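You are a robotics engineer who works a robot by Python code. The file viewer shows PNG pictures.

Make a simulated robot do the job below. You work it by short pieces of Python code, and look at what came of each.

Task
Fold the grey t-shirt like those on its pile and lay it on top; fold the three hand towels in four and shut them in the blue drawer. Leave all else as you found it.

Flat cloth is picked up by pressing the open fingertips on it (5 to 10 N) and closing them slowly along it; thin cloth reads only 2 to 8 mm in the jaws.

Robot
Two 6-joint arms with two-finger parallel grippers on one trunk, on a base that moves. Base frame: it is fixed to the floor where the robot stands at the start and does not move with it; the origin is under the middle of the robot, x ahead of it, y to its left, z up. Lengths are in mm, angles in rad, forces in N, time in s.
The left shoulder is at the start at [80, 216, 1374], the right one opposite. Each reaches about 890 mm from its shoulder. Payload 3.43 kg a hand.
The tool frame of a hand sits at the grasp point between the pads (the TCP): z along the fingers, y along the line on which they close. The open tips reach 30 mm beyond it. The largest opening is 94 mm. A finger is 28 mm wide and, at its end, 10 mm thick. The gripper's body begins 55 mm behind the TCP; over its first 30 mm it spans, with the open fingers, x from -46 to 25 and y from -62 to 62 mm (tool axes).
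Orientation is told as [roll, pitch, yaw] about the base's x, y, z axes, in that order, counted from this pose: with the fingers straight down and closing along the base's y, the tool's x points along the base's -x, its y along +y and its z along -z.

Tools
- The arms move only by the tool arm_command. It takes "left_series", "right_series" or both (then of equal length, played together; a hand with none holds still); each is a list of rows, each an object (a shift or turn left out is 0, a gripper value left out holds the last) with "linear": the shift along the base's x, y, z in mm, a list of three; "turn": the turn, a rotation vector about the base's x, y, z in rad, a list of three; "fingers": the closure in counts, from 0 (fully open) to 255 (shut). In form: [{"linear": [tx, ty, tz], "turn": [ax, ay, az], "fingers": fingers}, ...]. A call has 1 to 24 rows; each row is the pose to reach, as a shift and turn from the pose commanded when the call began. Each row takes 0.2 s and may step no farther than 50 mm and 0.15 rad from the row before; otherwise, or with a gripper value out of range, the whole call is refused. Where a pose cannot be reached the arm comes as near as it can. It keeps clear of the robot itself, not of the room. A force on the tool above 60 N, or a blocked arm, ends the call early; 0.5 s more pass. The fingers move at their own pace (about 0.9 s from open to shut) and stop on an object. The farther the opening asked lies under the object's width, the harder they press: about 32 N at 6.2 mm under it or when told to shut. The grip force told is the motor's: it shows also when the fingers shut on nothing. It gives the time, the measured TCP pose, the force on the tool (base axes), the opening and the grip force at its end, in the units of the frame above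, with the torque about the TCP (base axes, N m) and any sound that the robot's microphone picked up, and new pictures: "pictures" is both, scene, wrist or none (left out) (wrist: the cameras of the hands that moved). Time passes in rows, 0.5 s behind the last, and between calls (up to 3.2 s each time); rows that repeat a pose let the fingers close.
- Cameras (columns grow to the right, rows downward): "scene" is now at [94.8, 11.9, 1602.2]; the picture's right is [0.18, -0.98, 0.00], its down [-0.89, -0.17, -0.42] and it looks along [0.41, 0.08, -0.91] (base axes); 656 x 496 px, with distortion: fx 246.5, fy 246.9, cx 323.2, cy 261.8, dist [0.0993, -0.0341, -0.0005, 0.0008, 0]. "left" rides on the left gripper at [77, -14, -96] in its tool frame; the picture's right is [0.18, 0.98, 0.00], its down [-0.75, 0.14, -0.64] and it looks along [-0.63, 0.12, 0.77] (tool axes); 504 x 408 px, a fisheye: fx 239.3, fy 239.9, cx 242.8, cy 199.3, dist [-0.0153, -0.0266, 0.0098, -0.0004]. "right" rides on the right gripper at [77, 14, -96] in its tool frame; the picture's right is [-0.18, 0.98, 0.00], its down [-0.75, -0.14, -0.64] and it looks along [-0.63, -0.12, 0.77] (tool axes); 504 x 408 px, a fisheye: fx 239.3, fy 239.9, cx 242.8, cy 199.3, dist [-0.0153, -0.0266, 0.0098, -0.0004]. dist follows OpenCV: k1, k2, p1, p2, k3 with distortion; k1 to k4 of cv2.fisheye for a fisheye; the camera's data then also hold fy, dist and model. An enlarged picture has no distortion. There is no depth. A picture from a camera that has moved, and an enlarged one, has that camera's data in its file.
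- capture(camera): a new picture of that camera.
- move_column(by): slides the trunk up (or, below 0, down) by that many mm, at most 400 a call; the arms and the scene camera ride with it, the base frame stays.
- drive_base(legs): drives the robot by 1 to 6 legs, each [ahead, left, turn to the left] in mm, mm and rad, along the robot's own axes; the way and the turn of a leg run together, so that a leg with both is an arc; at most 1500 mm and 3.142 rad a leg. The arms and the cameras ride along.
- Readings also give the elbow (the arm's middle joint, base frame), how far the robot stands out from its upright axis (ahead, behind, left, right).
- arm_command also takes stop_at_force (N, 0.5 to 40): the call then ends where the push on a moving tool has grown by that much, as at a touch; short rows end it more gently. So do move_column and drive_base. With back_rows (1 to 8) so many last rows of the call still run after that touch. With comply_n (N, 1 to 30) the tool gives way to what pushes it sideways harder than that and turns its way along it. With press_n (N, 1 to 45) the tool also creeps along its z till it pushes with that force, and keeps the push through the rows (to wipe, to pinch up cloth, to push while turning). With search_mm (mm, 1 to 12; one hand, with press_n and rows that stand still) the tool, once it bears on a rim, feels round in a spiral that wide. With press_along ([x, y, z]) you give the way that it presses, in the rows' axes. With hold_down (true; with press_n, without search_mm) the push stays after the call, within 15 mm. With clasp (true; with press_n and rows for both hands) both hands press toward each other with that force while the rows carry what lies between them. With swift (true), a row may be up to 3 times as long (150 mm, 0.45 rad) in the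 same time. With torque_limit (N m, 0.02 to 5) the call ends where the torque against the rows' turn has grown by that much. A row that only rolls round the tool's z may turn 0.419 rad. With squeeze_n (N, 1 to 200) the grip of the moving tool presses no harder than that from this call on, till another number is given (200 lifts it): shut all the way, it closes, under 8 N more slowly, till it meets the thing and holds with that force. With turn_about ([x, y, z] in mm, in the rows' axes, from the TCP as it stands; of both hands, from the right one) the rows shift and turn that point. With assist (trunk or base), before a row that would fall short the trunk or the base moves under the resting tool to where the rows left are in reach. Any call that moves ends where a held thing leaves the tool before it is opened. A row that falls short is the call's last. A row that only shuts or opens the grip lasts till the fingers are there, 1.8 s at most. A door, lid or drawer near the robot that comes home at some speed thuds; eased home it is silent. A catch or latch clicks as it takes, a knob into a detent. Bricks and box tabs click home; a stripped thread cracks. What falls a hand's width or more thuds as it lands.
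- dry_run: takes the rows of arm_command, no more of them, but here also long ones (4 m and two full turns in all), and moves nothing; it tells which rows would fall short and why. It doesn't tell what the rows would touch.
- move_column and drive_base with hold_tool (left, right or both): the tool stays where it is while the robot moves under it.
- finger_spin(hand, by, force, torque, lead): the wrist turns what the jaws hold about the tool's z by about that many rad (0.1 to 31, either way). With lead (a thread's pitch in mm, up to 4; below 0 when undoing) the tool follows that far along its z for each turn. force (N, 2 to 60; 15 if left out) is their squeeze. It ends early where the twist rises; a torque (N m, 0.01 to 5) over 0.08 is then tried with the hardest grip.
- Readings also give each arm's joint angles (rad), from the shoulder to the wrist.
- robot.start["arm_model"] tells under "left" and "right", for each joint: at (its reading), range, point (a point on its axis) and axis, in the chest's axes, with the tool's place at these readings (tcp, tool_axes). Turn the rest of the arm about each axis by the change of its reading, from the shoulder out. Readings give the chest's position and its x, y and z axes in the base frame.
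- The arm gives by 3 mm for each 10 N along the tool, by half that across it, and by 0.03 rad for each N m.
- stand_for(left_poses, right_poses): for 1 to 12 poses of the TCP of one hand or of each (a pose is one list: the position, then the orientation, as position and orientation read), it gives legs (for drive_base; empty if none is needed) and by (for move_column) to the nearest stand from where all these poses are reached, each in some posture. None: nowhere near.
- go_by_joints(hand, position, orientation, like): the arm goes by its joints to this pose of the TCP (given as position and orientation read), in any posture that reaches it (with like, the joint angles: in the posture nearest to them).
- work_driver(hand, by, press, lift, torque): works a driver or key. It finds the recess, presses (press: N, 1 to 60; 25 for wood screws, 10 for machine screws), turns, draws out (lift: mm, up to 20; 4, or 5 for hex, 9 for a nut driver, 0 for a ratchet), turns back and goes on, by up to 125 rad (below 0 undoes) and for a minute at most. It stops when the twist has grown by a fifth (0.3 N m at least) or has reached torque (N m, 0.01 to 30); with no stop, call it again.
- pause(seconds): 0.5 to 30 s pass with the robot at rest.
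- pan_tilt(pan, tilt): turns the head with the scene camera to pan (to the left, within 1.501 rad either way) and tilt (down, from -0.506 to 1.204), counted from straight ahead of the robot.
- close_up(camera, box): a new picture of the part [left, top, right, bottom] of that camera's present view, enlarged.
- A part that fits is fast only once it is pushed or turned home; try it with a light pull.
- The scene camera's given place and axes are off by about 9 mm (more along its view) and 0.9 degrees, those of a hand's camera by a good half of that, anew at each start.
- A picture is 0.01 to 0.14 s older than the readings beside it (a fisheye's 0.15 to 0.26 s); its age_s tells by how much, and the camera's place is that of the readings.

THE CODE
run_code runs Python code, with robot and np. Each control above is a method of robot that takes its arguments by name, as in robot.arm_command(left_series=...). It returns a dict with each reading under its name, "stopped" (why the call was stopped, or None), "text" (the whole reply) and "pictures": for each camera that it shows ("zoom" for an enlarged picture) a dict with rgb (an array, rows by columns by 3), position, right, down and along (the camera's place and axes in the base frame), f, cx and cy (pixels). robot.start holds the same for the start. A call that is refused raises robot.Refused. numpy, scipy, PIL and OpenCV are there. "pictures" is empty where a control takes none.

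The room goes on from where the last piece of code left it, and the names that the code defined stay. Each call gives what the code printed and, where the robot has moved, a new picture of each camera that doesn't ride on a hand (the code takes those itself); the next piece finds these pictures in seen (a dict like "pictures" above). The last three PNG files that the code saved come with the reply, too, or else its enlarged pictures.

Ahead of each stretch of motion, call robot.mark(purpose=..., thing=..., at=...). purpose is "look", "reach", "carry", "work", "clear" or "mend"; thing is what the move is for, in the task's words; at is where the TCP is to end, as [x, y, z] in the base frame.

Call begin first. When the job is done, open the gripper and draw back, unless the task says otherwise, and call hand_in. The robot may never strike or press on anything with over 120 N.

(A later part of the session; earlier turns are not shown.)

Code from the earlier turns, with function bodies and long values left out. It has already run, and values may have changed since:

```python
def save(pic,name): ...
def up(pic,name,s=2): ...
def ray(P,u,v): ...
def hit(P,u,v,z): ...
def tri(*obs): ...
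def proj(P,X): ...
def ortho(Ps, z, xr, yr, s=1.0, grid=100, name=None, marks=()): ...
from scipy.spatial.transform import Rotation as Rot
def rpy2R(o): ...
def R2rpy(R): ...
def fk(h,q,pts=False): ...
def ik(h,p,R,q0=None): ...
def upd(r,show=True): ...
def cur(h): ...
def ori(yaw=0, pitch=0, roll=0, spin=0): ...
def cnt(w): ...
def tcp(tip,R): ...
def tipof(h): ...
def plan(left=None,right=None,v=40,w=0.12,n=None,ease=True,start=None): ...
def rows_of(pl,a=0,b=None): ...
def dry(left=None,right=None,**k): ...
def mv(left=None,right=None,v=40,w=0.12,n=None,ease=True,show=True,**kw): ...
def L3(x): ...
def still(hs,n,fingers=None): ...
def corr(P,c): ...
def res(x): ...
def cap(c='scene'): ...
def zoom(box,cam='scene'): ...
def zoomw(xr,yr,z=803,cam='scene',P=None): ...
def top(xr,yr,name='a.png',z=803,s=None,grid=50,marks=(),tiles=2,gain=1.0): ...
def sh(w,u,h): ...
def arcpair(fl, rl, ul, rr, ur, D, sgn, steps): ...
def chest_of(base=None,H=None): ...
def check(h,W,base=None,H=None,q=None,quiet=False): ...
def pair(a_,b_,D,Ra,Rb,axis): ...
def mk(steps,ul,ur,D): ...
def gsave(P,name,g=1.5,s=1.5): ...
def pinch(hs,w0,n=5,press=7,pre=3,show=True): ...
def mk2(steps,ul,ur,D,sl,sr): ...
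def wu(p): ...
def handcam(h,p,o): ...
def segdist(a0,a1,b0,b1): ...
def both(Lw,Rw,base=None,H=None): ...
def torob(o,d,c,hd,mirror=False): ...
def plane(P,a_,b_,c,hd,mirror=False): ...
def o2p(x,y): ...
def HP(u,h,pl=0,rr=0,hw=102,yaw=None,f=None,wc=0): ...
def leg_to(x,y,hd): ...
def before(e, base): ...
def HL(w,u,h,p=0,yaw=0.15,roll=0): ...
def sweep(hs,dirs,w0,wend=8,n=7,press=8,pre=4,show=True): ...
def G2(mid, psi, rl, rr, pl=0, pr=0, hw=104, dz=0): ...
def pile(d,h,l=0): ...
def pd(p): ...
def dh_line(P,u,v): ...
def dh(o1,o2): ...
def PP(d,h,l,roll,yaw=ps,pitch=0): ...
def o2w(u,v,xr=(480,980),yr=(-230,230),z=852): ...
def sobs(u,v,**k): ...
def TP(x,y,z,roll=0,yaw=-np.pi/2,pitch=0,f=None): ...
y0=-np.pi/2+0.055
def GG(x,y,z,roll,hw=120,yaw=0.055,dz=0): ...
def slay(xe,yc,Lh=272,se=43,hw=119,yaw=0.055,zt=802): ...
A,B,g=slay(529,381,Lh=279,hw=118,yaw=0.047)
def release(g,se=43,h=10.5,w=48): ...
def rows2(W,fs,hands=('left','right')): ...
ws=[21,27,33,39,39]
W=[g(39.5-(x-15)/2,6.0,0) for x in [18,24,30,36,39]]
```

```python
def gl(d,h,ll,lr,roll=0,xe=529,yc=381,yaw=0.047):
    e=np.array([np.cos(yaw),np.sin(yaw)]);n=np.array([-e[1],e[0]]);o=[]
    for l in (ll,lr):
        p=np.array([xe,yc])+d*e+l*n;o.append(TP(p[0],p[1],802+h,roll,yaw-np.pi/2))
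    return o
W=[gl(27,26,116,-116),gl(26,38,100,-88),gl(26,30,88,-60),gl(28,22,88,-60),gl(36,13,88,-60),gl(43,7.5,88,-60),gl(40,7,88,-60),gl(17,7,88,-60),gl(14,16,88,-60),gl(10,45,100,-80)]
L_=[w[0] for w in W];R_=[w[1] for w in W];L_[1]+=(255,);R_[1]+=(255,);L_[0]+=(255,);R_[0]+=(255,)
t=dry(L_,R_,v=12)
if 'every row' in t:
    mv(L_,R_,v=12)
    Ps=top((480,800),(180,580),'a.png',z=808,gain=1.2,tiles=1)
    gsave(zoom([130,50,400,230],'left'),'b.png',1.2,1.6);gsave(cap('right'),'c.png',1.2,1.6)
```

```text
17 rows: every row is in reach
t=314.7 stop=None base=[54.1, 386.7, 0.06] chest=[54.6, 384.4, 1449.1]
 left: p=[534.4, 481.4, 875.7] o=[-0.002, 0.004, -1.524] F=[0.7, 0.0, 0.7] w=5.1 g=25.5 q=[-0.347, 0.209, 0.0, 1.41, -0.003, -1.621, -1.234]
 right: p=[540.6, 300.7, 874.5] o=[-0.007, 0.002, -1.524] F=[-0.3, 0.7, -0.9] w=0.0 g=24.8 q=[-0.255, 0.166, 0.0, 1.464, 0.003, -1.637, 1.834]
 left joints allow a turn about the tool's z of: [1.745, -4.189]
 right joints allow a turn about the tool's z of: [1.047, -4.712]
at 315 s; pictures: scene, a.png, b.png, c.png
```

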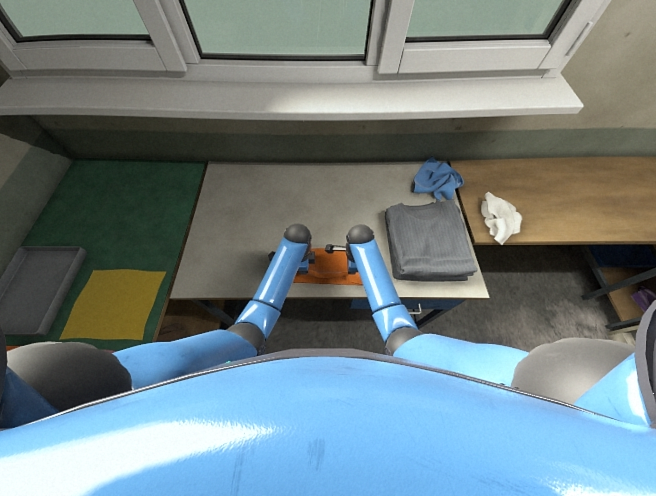

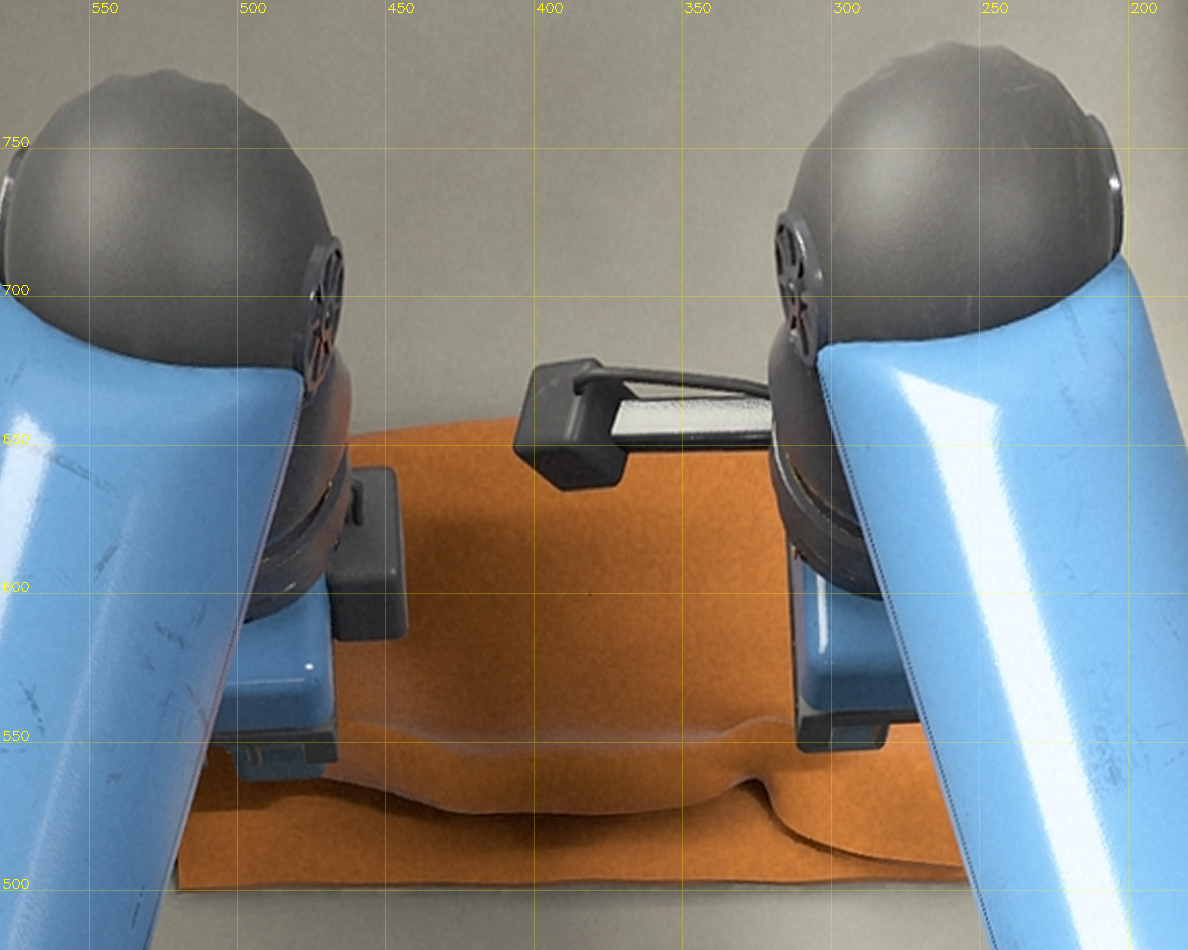

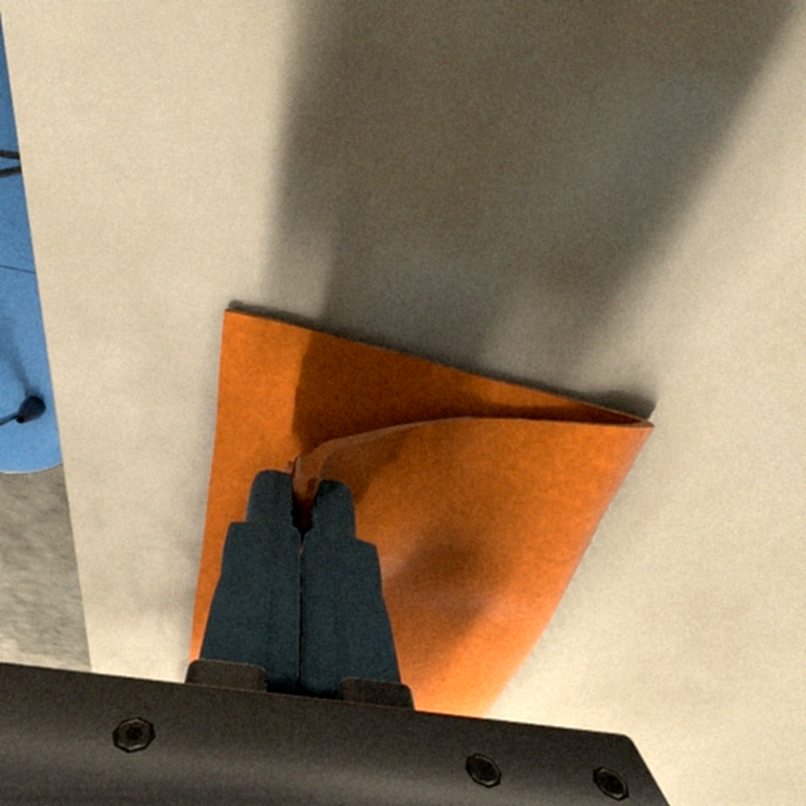

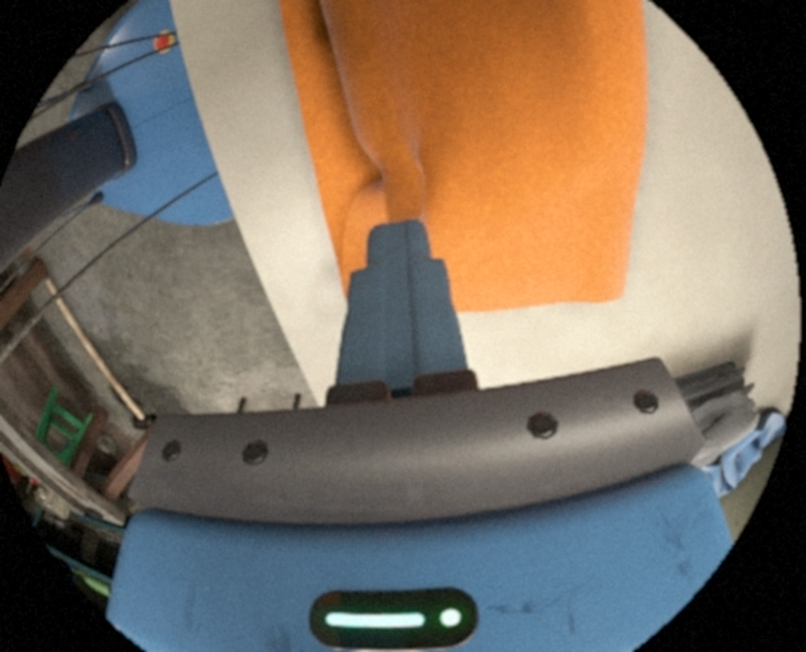

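```python
ZR=zoom([150,0,330,180],'right');gsave(ZR,'c.png',1.2,1.6)
Z2=zoom([290,255,370,300]);gsave(Z2,'a.png',1.3,1.6)
ZL=zoom([190,90,290,190],'left');gsave(ZL,'b.png',1.5,1.5)
PL=cap('left');print(hit(zoom([130,50,400,230],'left'),226/1.6,311/1.6,805),hit(zoom([130,50,400,230],'left'),653/1.6,425/1.6,810))
```

```text
[502.741 520.984 805.   ] [647.709 521.406 810.   ]
at 315 s; pictures: c.png, a.png, b.png
```

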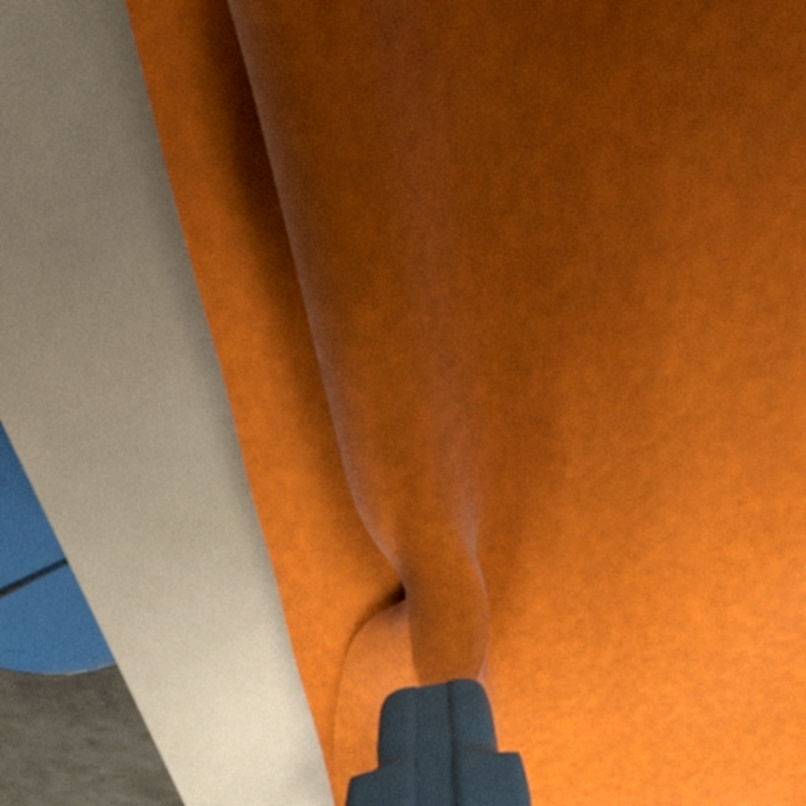

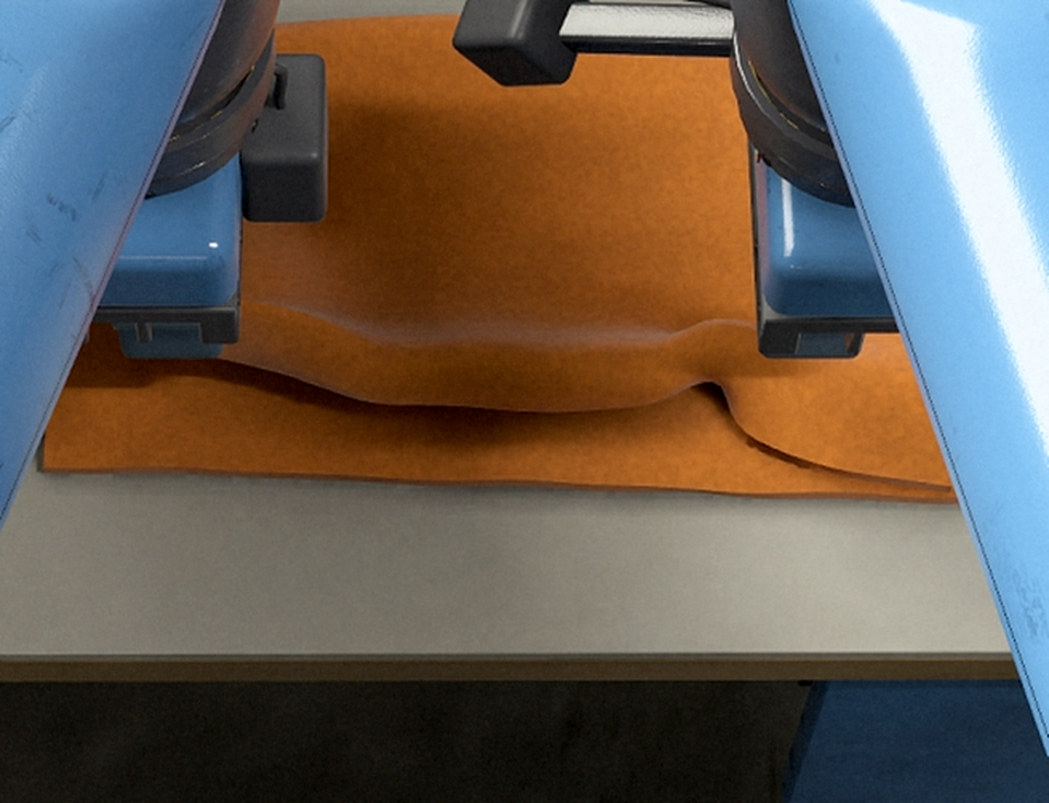

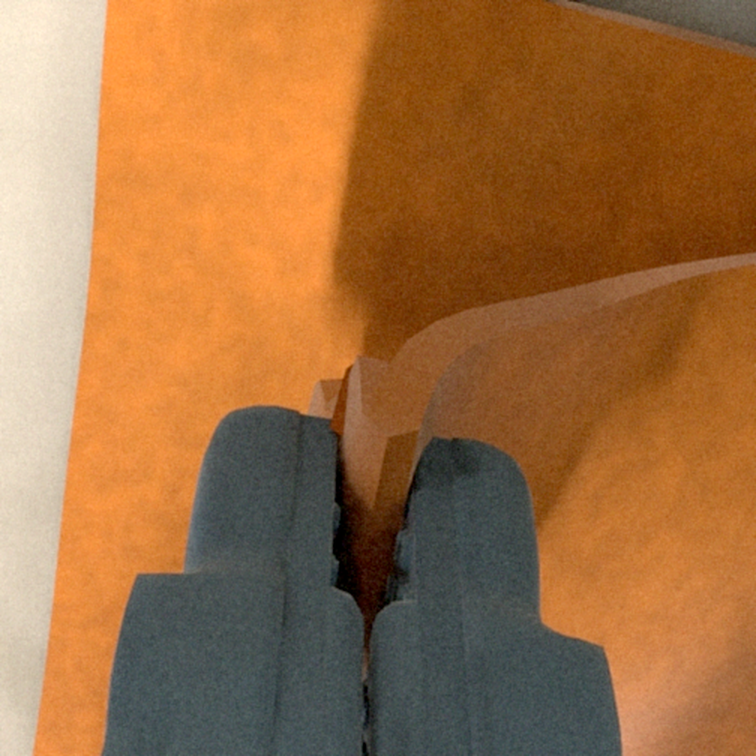

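```python
kw=dict(xe=502,yc=384,yaw=0.005)
Lw=[gl(40,65,98,0,**kw)[0],gl(52,88,92,0,**kw)[0]];Rw=[gl(22,25,0,-98,**kw)[1],gl(14,6,0,-102,**kw)[1]]
mv(Lw,Rw,v=18)
Z2=zoom([290,245,370,295]);gsave(Z2,'a.png',1.3,1.6)
gsave(cap('right'),'c.png',1.2,1.6)
```

```text
t=316.1 stop=None base=[54.2, 386.7, 0.06] chest=[54.2, 384.4, 1449.2]
 left: p=[553.2, 475.6, 920.3] o=[-0.002, 0.004, -1.56] F=[1.0, 0.6, -0.4] w=5.1 g=25.6 q=[-0.347, 0.267, 0.0, 1.471, -0.003, -1.74, -1.271]
 right: p=[516.3, 282.2, 838.9] o=[0.002, 0.0, -1.56] F=[2.0, -0.6, 2.2] w=0.0 g=25.3 q=[-0.229, 0.089, 0.0, 1.449, 0.0, -1.536, 1.845]
 left joints allow a turn about the tool's z of: [1.745, -4.189]
 right joints allow a turn about the tool's z of: [1.047, -4.712]
at 316 s; pictures: scene, a.png, c.png
```

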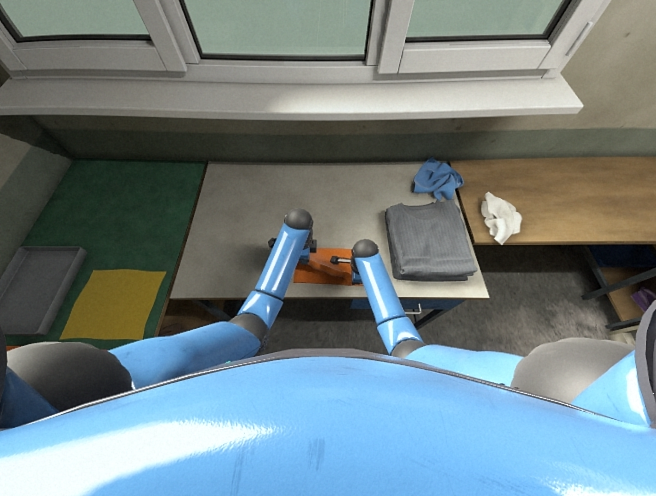

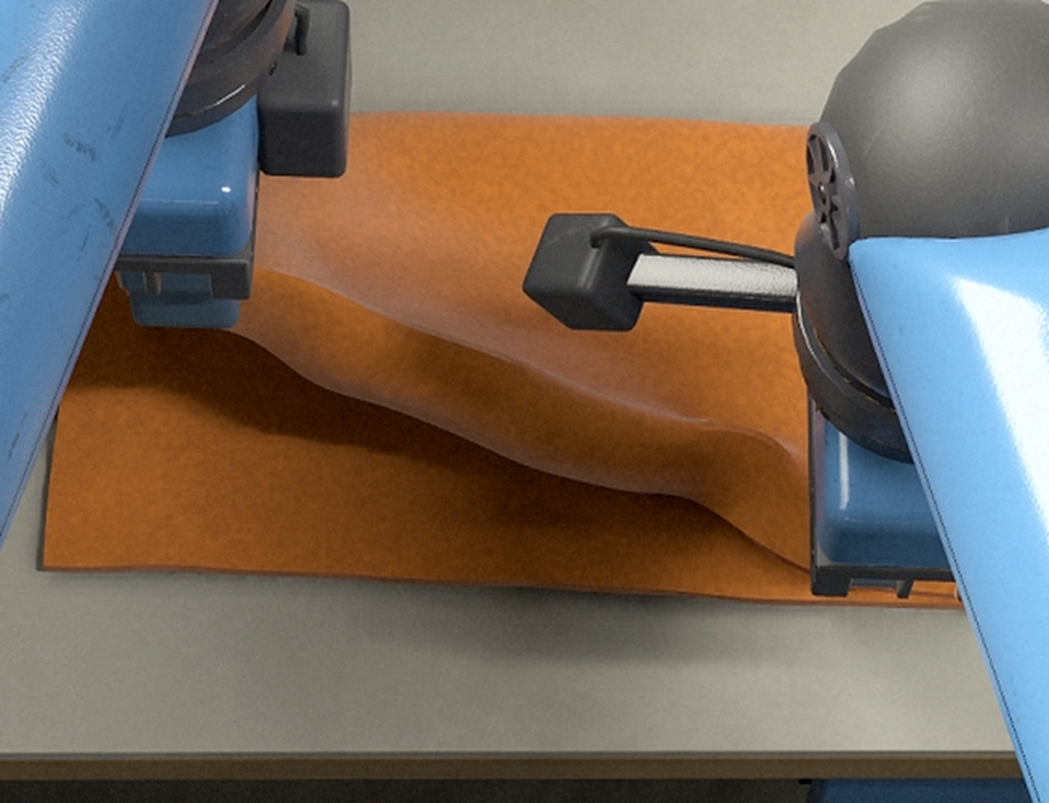

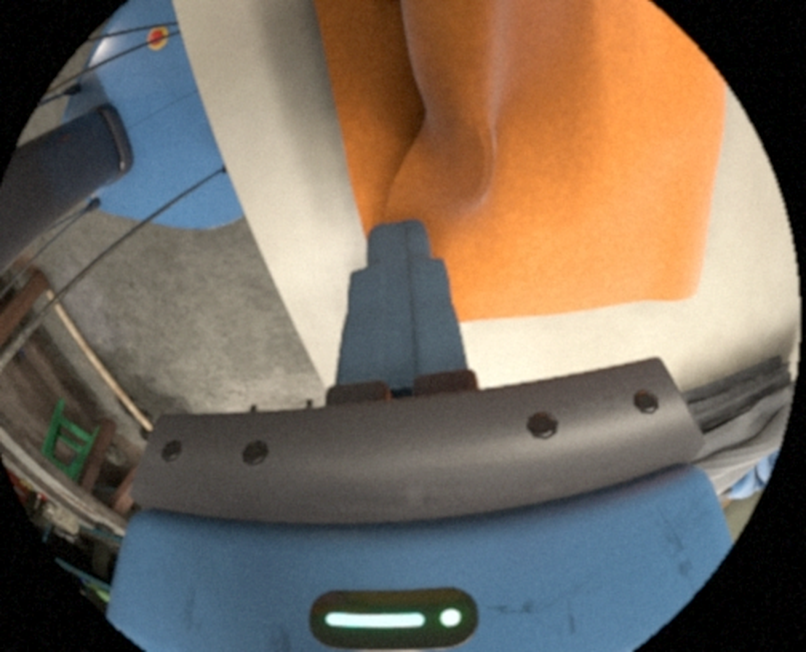

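```python
Lw=[gl(30,60,108,0,roll=-15,**kw)[0],gl(16,34,117,0,roll=-32,**kw)[0],gl(22,16,118,0,roll=-32,**kw)[0],gl(31,11,117,0,roll=-30,**kw)[0]]
t=dry(Lw,None,v=14)
if 'every row' in t:
    mv(Lw,None,v=14)
    Z2=zoom([290,245,370,295]);gsave(Z2,'a.png',1.3,1.6)
    gsave(cap('right'),'c.png',1.2,1.6);gsave(zoom([130,50,400,230],'left'),'b.png',1.2,1.6)
```

```text
9 rows: left hand would fall short: row 8, 9 (row 8: the arm is stretched; short by 7.0 mm and 0.017 rad; the last pose is in reach with the trunk moved by -50.0 mm; with assist the robot looks for a place from which the rows are in reach)
at 316 s; pictures: scene
```

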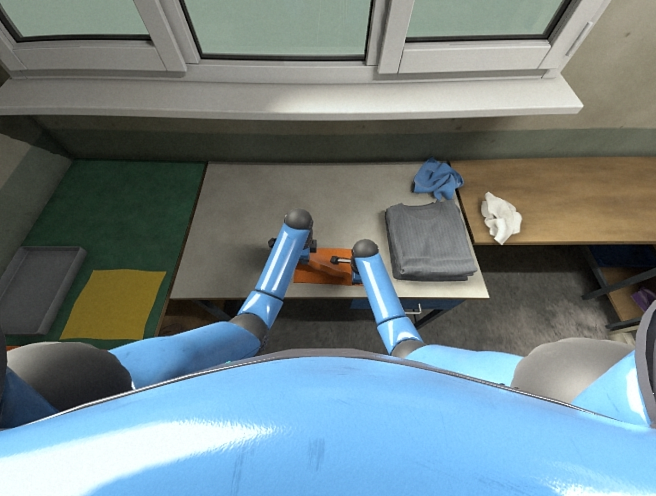

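```python
Lw=[gl(30,60,108,0,roll=-15,**kw)[0],gl(16,34,117,0,roll=-28,**kw)[0],gl(22,16,118,0,roll=-25,**kw)[0],gl(31,11,117,0,roll=-20,**kw)[0]]
t=dry(Lw,None,v=14)
if 'every row' in t:
    mv(Lw,None,v=14)
    Z2=zoom([290,245,370,295]);gsave(Z2,'a.png',1.3,1.6)
    gsave(cap('right'),'c.png',1.2,1.6);gsave(zoom([130,50,400,230],'left'),'b.png',1.2,1.6)
```

```text
9 rows: every row is in reach
t=318.5 stop=None base=[54.1, 386.7, 0.06] chest=[53.9, 384.4, 1449.2]
 left: p=[542.9, 501.7, 841.8] o=[-0.349, -0.002, -1.571] F=[0.0, 0.7, 3.4] w=5.1 g=25.3 q=[-0.26, 0.487, 0.0, 0.843, 0.072, -1.672, -1.37]
 right: p=[516.3, 282.2, 838.9] o=[0.002, 0.002, -1.56] F=[1.3, -0.5, 1.3] w=0.0 g=25.1 q=[-0.229, 0.091, 0.0, 1.447, 0.0, -1.536, 1.845]
 left joints allow a turn about the tool's z of: [1.571, -4.363]
at 318 s; pictures: scene, a.png, c.png, b.png
```

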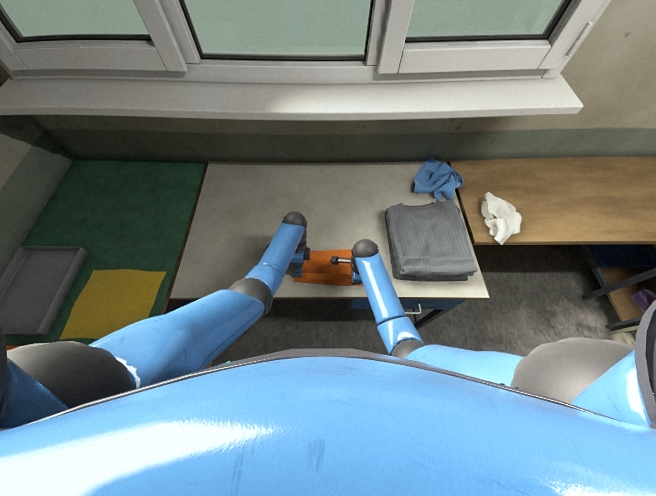

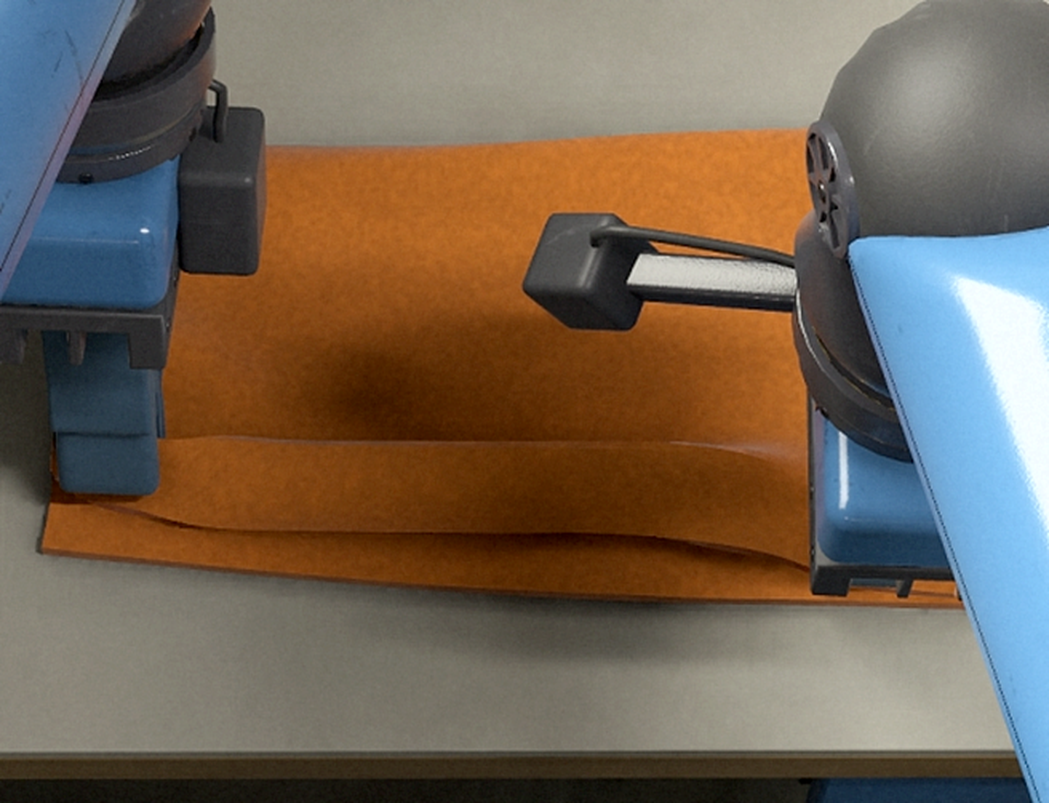

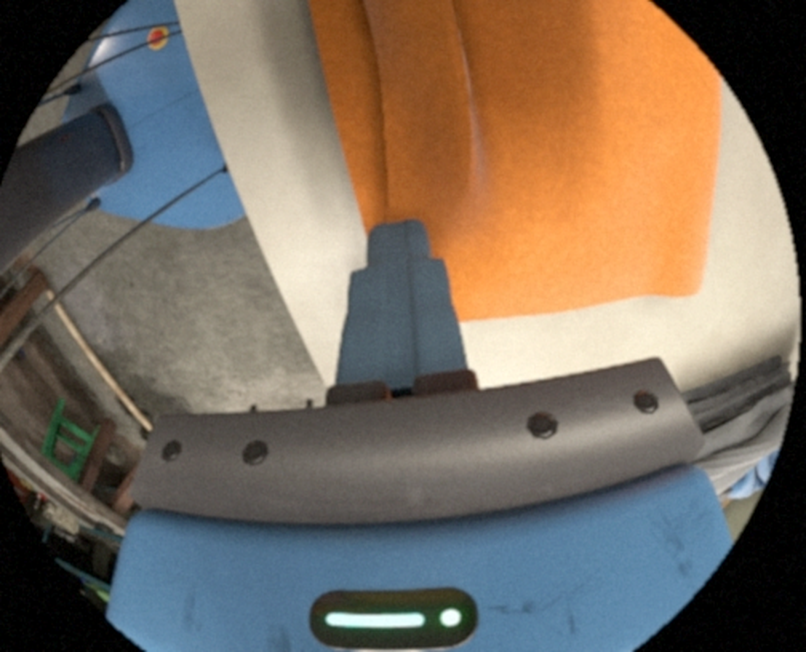

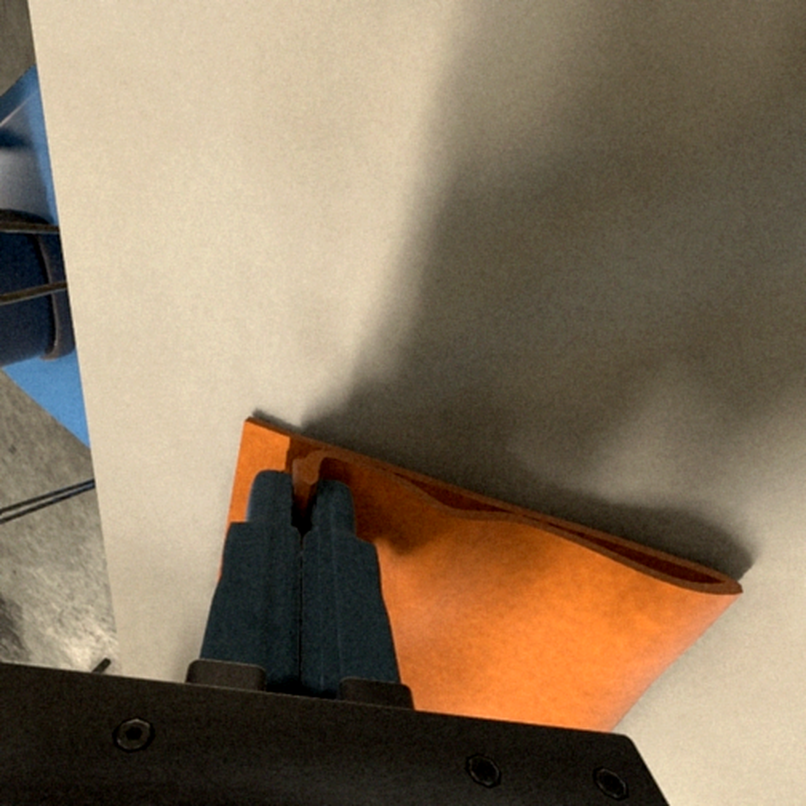

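```python
W=[gl(29,12,117,-102,roll=-18,**kw),gl(26,15,117,-102,roll=-16,**kw),gl(26,38,115,-90,roll=-8,**kw)]
upd(robot.arm_command(**rows2([[W[0][0],gl(14,14,0,-102,**kw)[1]],[W[1][0],gl(16,28,0,-95,**kw)[1]],[W[1][0],gl(20,36,0,-80,**kw)[1]],[W[2][0],gl(26,38,0,-55,**kw)[1]],[gl(31,40,110,0,**kw)[0],gl(30,38,0,-38,**kw)[1]]],[cnt(16),cnt(16),cnt(16),cnt(16),255]) | {}),show=False) if False else None
kwr=rows2([[W[0][0],gl(14,14,0,-102,**kw)[1]],[W[1][0],gl(16,28,0,-95,**kw)[1]],[W[1][0],gl(20,36,0,-80,**kw)[1]],[W[2][0],gl(26,38,0,-55,**kw)[1]],[gl(31,42,110,0,**kw)[0],gl(30,38,0,-38,**kw)[1]]],[cnt(16)]*4+[cnt(16)])
for x in kwr['right_series']: x['fingers']=255
upd(robot.arm_command(**kwr))
Z2=zoom([290,245,370,295]);gsave(Z2,'a.png',1.3,1.6)
gsave(cap('right'),'c.png',1.2,1.6);ZL=zoom([130,50,400,230],'left');gsave(ZL,'b.png',1.2,1.6)
```

```text
t=320.0 stop=None base=[54.0, 386.8, 0.06] chest=[53.6, 384.8, 1449.2]
 left: p=[532.1, 494.5, 873.7] o=[0.0, 0.0, -1.564] F=[0.5, 1.0, -0.2] w=15.9 g=0.1 q=[-0.318, 0.194, 0.0, 1.424, 0.0, -1.62, -1.302]
 right: p=[532.2, 346.6, 869.8] o=[-0.002, -0.003, -1.569] F=[-0.3, -0.4, 0.4] w=0.0 g=24.5 q=[-0.365, 0.192, 0.0, 1.415, -0.002, -1.609, 1.99]
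 left joints allow a turn about the tool's z of: [1.571, -4.189]
 right joints allow a turn about the tool's z of: [0.873, -4.887]
at 320 s; pictures: scene, a.png, c.png, b.png
```

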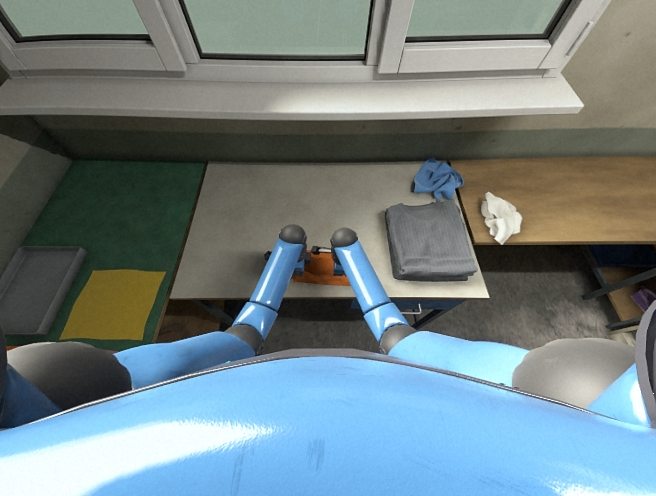

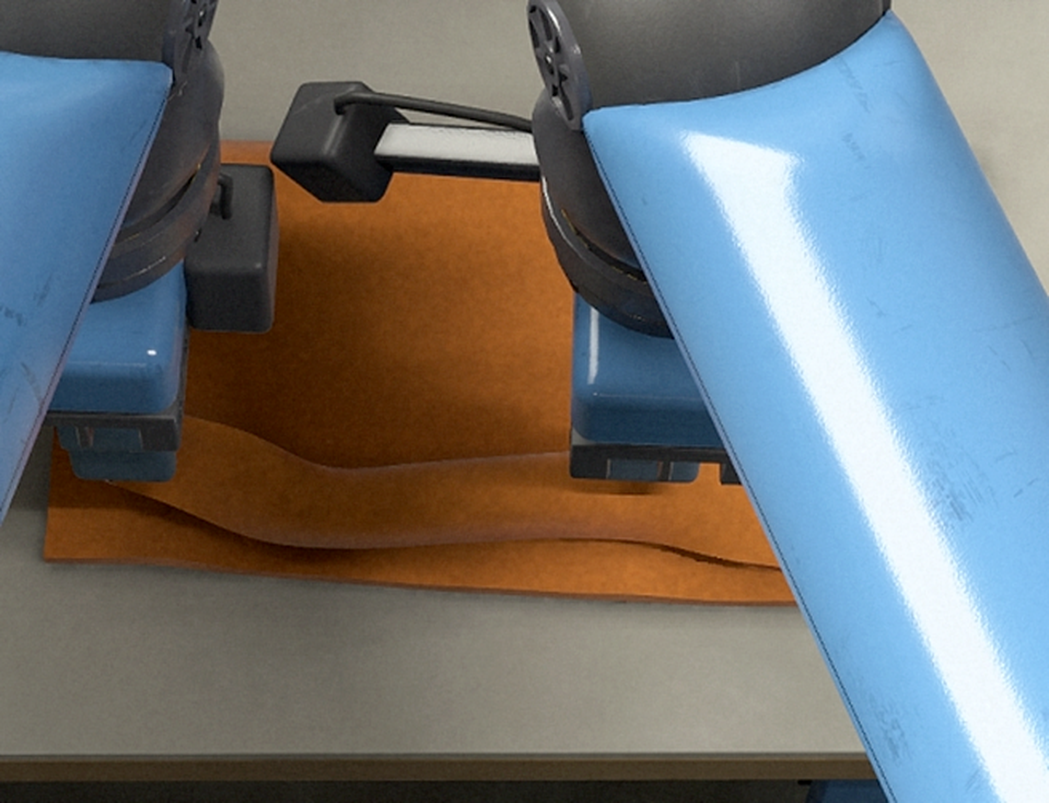

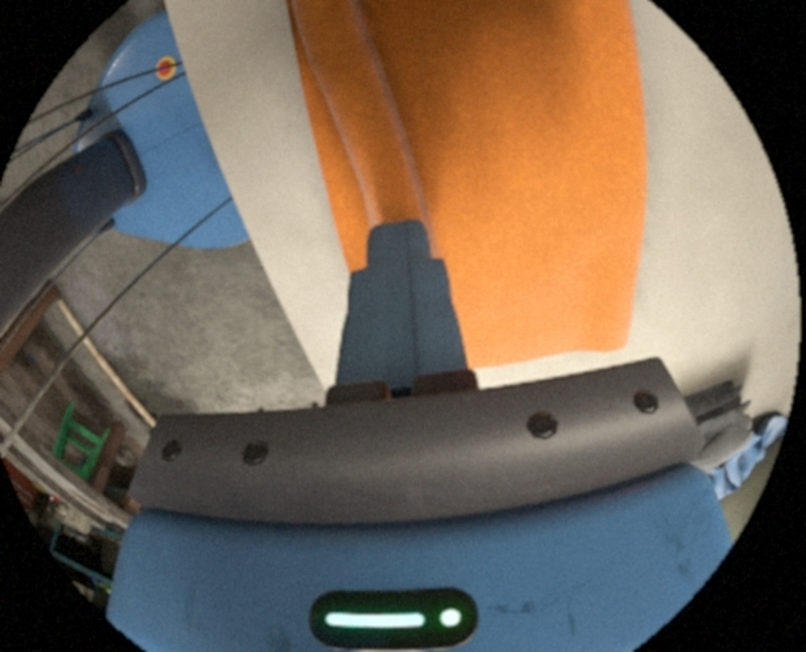

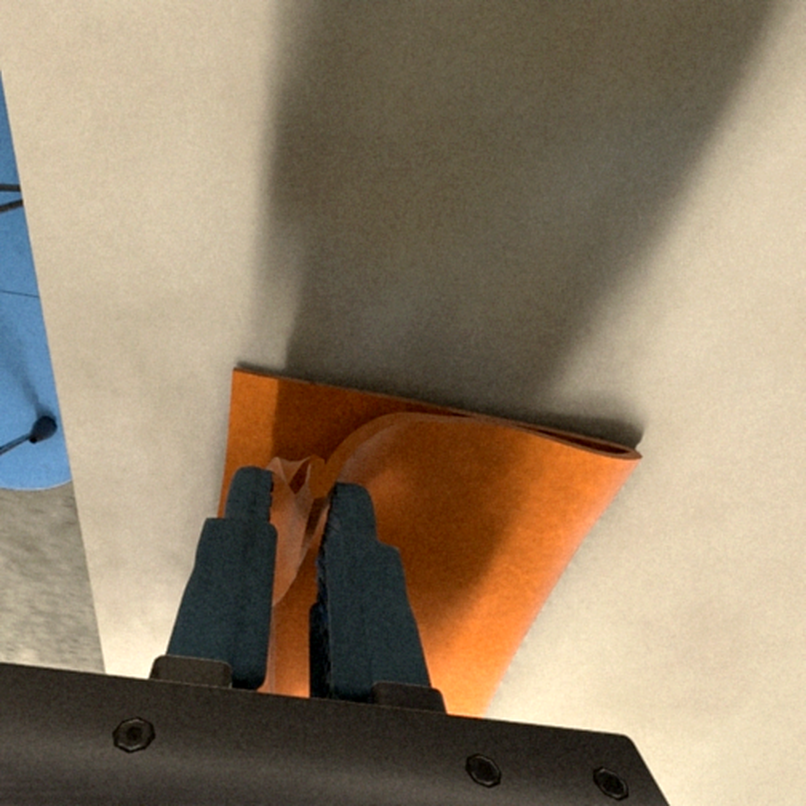

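```python
L_=[gl(30,26,115,0,**kw)[0],gl(31,13,117,0,**kw)[0],gl(33,7,117,0,**kw)[0],gl(31,7,117,0,**kw)[0],gl(26,7,117,0,**kw)[0],gl(20,7,117,0,**kw)[0],gl(17,7,117,0,**kw)[0],gl(17,7,117,0,**kw)[0]]
R_=[gl(28,26,0,-36,**kw)[1],gl(30,14,0,-34,**kw)[1],gl(31,7,0,-34,**kw)[1]]+[gl(31,6,0,-34,**kw)[1]]*5
kwr=rows2(list(zip(L_,R_)),[cnt(16),cnt(16),cnt(16),cnt(26),cnt(38),cnt(48),cnt(48),cnt(48)])
for x in kwr['right_series']: x['fingers']=255
upd(robot.arm_command(**kwr))
Z2=zoom([290,245,370,295]);gsave(Z2,'a.png',1.3,1.6)
gsave(cap('right'),'c.png',1.2,1.6);ZL=zoom([130,50,400,230],'left');gsave(ZL,'b.png',1.2,1.6)
```

```text
t=321.9 stop=None base=[54.2, 386.7, 0.06] chest=[53.8, 384.4, 1449.1]
 left: p=[518.6, 500.2, 839.2] o=[0.003, -0.002, -1.564] F=[0.8, -1.0, 2.0] w=48.3 g=0.6 q=[-0.312, 0.161, 0.0, 1.36, 0.0, -1.517, -1.307]
 right: p=[533.2, 350.3, 838.6] o=[0.0, 0.0, -1.569] F=[-0.8, 0.1, 5.0] w=0.0 g=24.9 q=[-0.372, 0.209, 0.0, 1.292, 0.0, -1.501, 1.997]
 left joints allow a turn about the tool's z of: [1.571, -4.189]
 right joints allow a turn about the tool's z of: [0.873, -4.887]
at 322 s; pictures: scene, a.png, c.png, b.png
```

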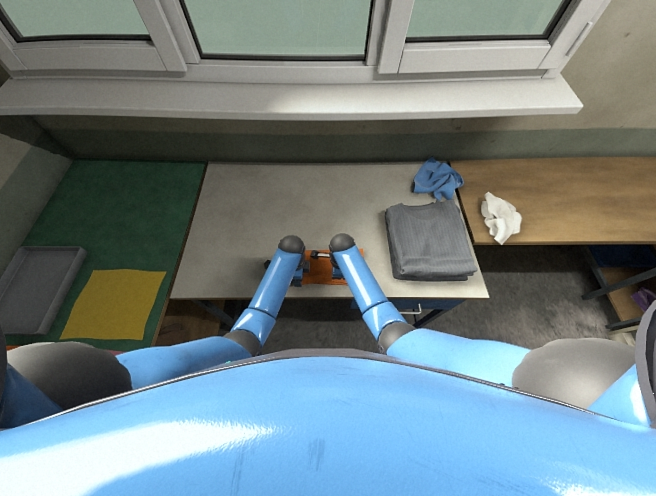

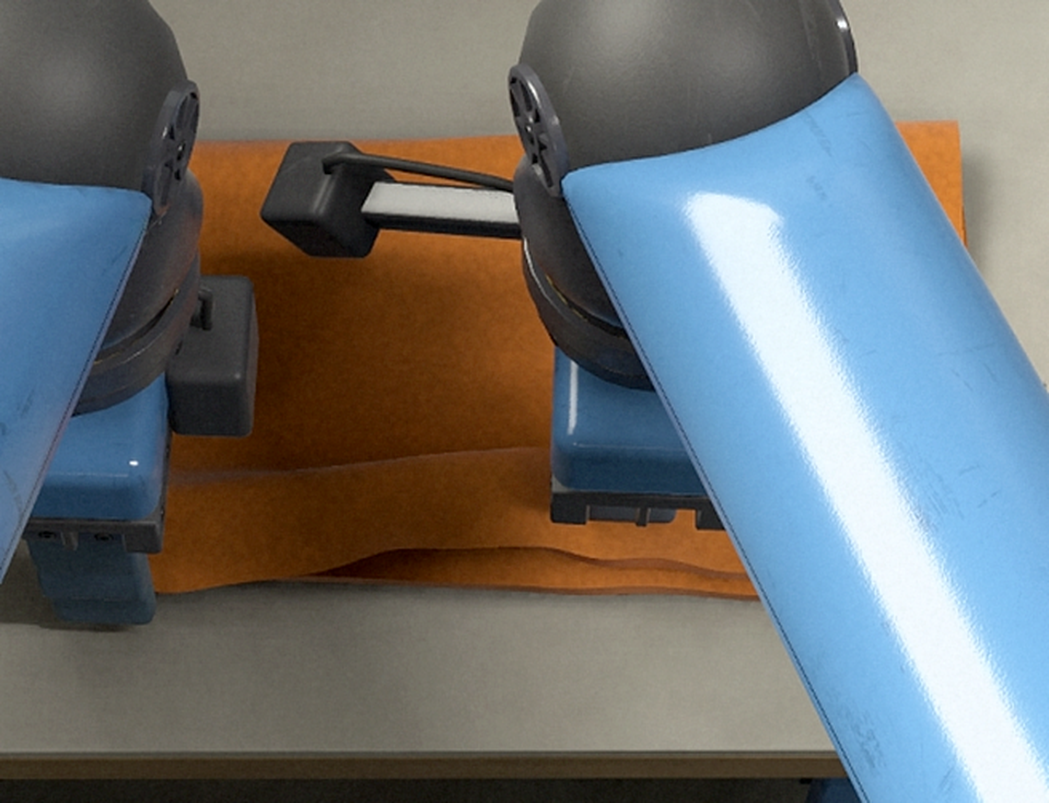

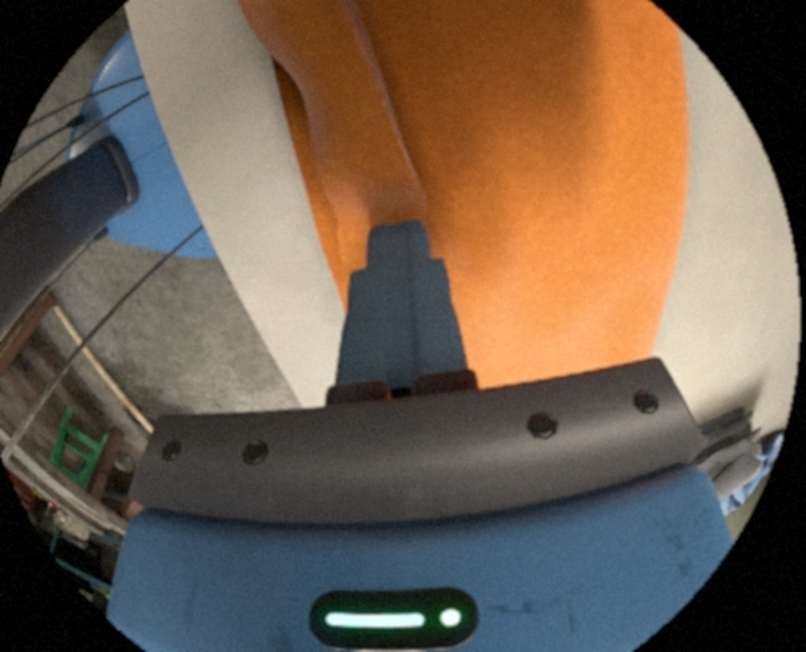

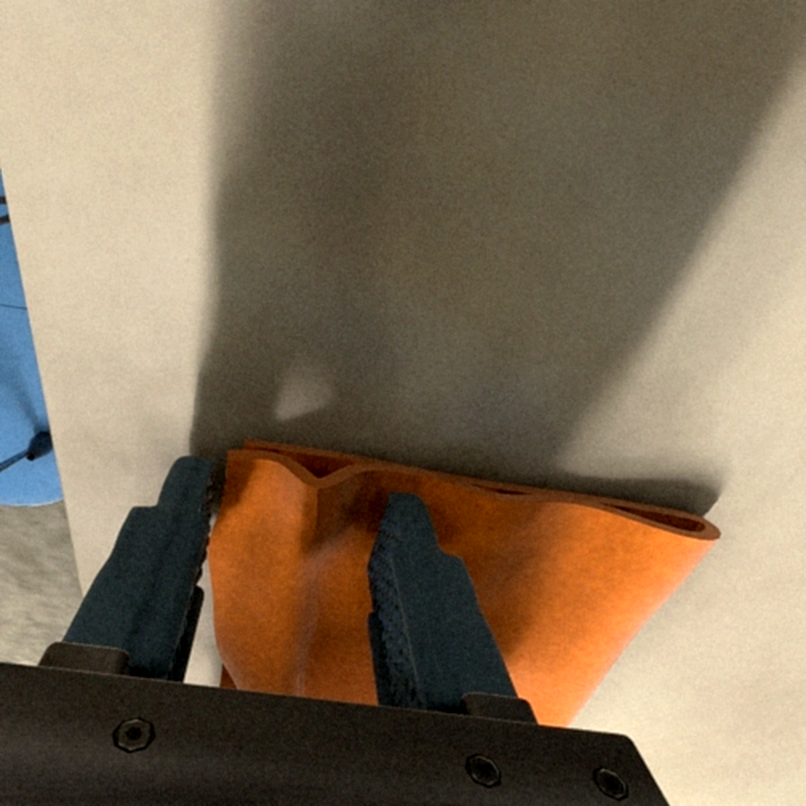

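```python
D1=(-30,320,0.055)
def HP(pull,back=0,roll=62,f=None,bar=(436,76,713),deep=15):
    R=ori(y0,0,roll);p=np.array(bar,float)-pull*np.array([np.cos(.055),np.sin(.055),0])+(deep-back)*R[:,2]
    return (tcp(p,R),R)+(() if f is None else (cnt(f),))
for H in (1449,1380,1330):
    print(H);check('right',[HP(0,80),HP(0),HP(130),HP(260),HP(260,60)],base=D1,H=H)
    check('left',[TP(575,385,806,0,0.005,pitch=15),TP(500,300,1000,0,0.055,pitch=25),TP(340,220,830,0,0.055,pitch=0),TP(340,120,680,30,0.055,pitch=0),TP(340,220,680,-30,0.055,pitch=0)],base=D1,H=H)
```

```text
1449
right [352.2, 71.4, 757.6] err 0.0 [ 0.46 -0.35  0.    1.18 -1.12  0.45  2.42] elbow [ -20.  144. 1096.] wrist [171.  61. 854.]
right [422.8, 75.3, 720.0] err 0.0 [ 0.29 -0.07  0.    0.75 -0.62  0.45  2.  ] elbow [  74.  106. 1085.] wrist [242.  65. 816.]
right [293.0, 68.1, 720.0] err 0.0 [ 0.84 -0.34  0.    0.97 -1.28  0.76  2.26] elbow [   2.  169. 1095.] wrist [112.  58. 816.]
right [163.2, 61.0, 720.0] err 0.0 [-0.58 -0.59  0.    0.94  0.73  0.81  1.31] elbow [ -77.    8. 1128.] wrist [-18.  51. 816.]
right [110.3, 58.1, 748.2] err 0.0 [-0.38 -0.74  0.    1.08  0.48  0.77  1.39] elbow [-135.   18. 1156.] wrist [-70.  48. 844.]
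left [567.2, 385.0, 835.0] err 0.0 [-0.37  0.49  0.    0.84 -0.09 -1.08  0.35] elbow [ 230.  477. 1146.] wrist [ 514.  385. 1033.]
left [487.3, 299.3, 1027.2] err 0.0 [-0.65  0.28  0.    1.73 -0.26 -1.65  0.58] elbow [ 150.  464. 1111.] wrist [ 401.  295. 1213.]
left [340.0, 220.0, 860.0] err 0.0 [-0.87  0.24  0.    1.31  0.   -1.56  0.87] elbow [ 122.  450. 1106.] wrist [ 340.  220. 1065.]
left [340.8, 105.0, 706.0] err 114.5 [-1.09  0.69  0.    0.22 -0.23 -1.03  1.19] elbow [ 170.  317. 1193.] wrist [286. 121. 969.]
left [339.2, 235.0, 706.0] err 10.3 [-0.65  0.55  0.    0.03  1.05 -0.5  -0.28] elbow [ 222.  416. 1160.] wrist [342. 336. 875.]
1380
right [352.2, 71.4, 757.6] err 0.0 [ 0.46 -0.49  0.    1.54  1.53 -0.41 -0.18] elbow [ -65.  164. 1043.] wrist [171.  61. 854.]
right [422.8, 75.3, 720.0] err 0.0 [ 0.29 -0.27  0.    1.26  1.83 -0.27 -0.41] elbow [   3.  123. 1021.] wrist [242.  65. 816.]
right [293.0, 68.1, 720.0] err 0.0 [ 0.84 -0.52  0.    1.4   1.59 -0.72 -0.51] elbow [ -43.  214. 1048.] wrist [112.  58. 816.]
right [163.2, 61.0, 720.0] err 53.8 [ 1.87 -0.53  0.    1.5   0.86 -1.5  -0.66] elbow [  98.  257. 1049.] wrist [ 41.  24. 838.]
right [110.3, 58.1, 748.2] err 94.8 [ 1.87 -0.55  0.    1.68  0.72 -1.62 -0.54] elbow [ 100.  264. 1052.] wrist [ 35.  -0. 884.]
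left [567.2, 385.0, 835.0] err 0.0 [-0.37  0.42  0.    1.16 -0.08 -1.34  0.33] elbow [ 212.  483. 1065.] wrist [ 514.  385. 1033.]
left [487.3, 299.3, 1027.2] err 0.0 [-0.65  0.36  0.    1.85 -0.27 -1.84  0.53] elbow [ 171.  450. 1054.] wrist [ 401.  295. 1213.]
left [340.0, 220.0, 860.0] err 0.0 [-0.87  0.24  0.    1.54  0.   -1.78  0.87] elbow [ 121.  451. 1037.] wrist [ 340.  220. 1065.]
left [340.8, 105.0, 706.0] err 79.3 [-1.1   0.77  0.    0.22 -0.22 -1.2   1.18] elbow [ 178.  299. 1146.] wrist [302.  88. 940.]
left [339.2, 235.0, 706.0] err 59.5 [-0.59  0.63  0.    0.03  0.92 -0.71 -0.18] elbow [ 248.  414. 1110.] wrist [392. 328. 838.]
1330
right [352.2, 71.4, 757.6] err 0.0 [ 0.46 -0.56  0.    1.76  1.21 -0.44  0.17] elbow [ -88.  174. 1004.] wrist [171.  61. 854.]
right [422.8, 75.3, 720.0] err 0.0 [ 0.29 -0.35  0.    1.51  1.22 -0.27  0.22] elbow [-26. 130. 977.] wrist [242.  65. 816.]
right [293.0, 68.1, 720.0] err 0.0 [ 0.84 -0.62  0.    1.64  1.43 -0.73 -0.29] elbow [ -65.  236. 1013.] wrist [112.  58. 816.]
right [163.2, 61.0, 720.0] err 53.8 [ 1.87 -0.62  0.    1.72  0.86 -1.6  -0.55] elbow [ 105.  284. 1013.] wrist [ 41.  24. 838.]
right [110.3, 58.1, 748.2] err 94.8 [ 1.87 -0.62  0.    1.89  0.73 -1.72 -0.44] elbow [ 105.  284. 1013.] wrist [ 35.  -0. 884.]
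left [567.2, 385.0, 835.0] err 0.0 [-0.37  0.42  0.    1.32 -0.08 -1.5   0.32] elbow [ 211.  483. 1015.] wrist [ 514.  385. 1033.]
left [487.3, 299.3, 1027.2] err 0.0 [-0.65  0.43  0.    1.91 -0.28 -1.98  0.49] elbow [ 192.  436. 1017.] wrist [ 401.  295. 1213.]
left [340.0, 220.0, 860.0] err 0.0 [-0.87  0.26  0.    1.66  0.   -1.92  0.87] elbow [127. 446. 990.] wrist [ 340.  220. 1065.]
left [340.8, 105.0, 706.0] err 56.7 [-1.1   0.83  0.    0.22 -0.22 -1.33  1.17] elbow [ 185.  287. 1113.] wrist [313.  64. 923.]
left [339.2, 235.0, 706.0] err 90.8 [-0.57  0.71  0.    0.03  0.84 -0.89 -0.1 ] elbow [ 268.  411. 1079.] wrist [431. 319. 820.]
at 322 s; pictures: none, as the robot has not moved
```

```python
robot.mark(purpose='clear',thing='orange hand towel',at=[540,500,940])
Lw=[gl(17,30,117,0,**kw)[0],TP(560,505,920,8,y0)];Rw=[gl(31,30,0,-36,**kw)[1],TP(540,230,925,20,y0,f=32)]
mv(Lw,Rw,v=35)
Ps=top((460,720),(200,560),'a.png',z=808,gain=1.2,tiles=1)
PL=cap('left');PR=cap('right')
ortho([PR,PL],0,(-1200,900),(-1300,1100),0.5,200,'b.png');gsave(PR,'c.png',1.2,1.6)
```

```text
t=323.8 stop=None base=[54.1, 386.7, 0.06] chest=[54.7, 384.4, 1449.1]
 left: p=[557.0, 505.2, 949.6] o=[0.133, -0.002, -1.518] F=[0.3, -0.2, 0.9] w=48.0 g=0.0 q=[-0.297, 0.188, 0.0, 1.665, -0.037, -1.724, -1.286]
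 right: p=[530.1, 228.6, 952.5] o=[0.351, -0.002, -1.51] F=[1.0, 0.8, 0.3] w=32.1 g=0.0 q=[-0.105, -0.093, 0.0, 1.969, -0.035, -1.529, 1.667]
 left joints allow a turn about the tool's z of: [1.571, -4.189]
 right joints allow a turn about the tool's z of: [1.222, -4.538]
at 324 s; pictures: scene, a.png, b.png, c.png
```

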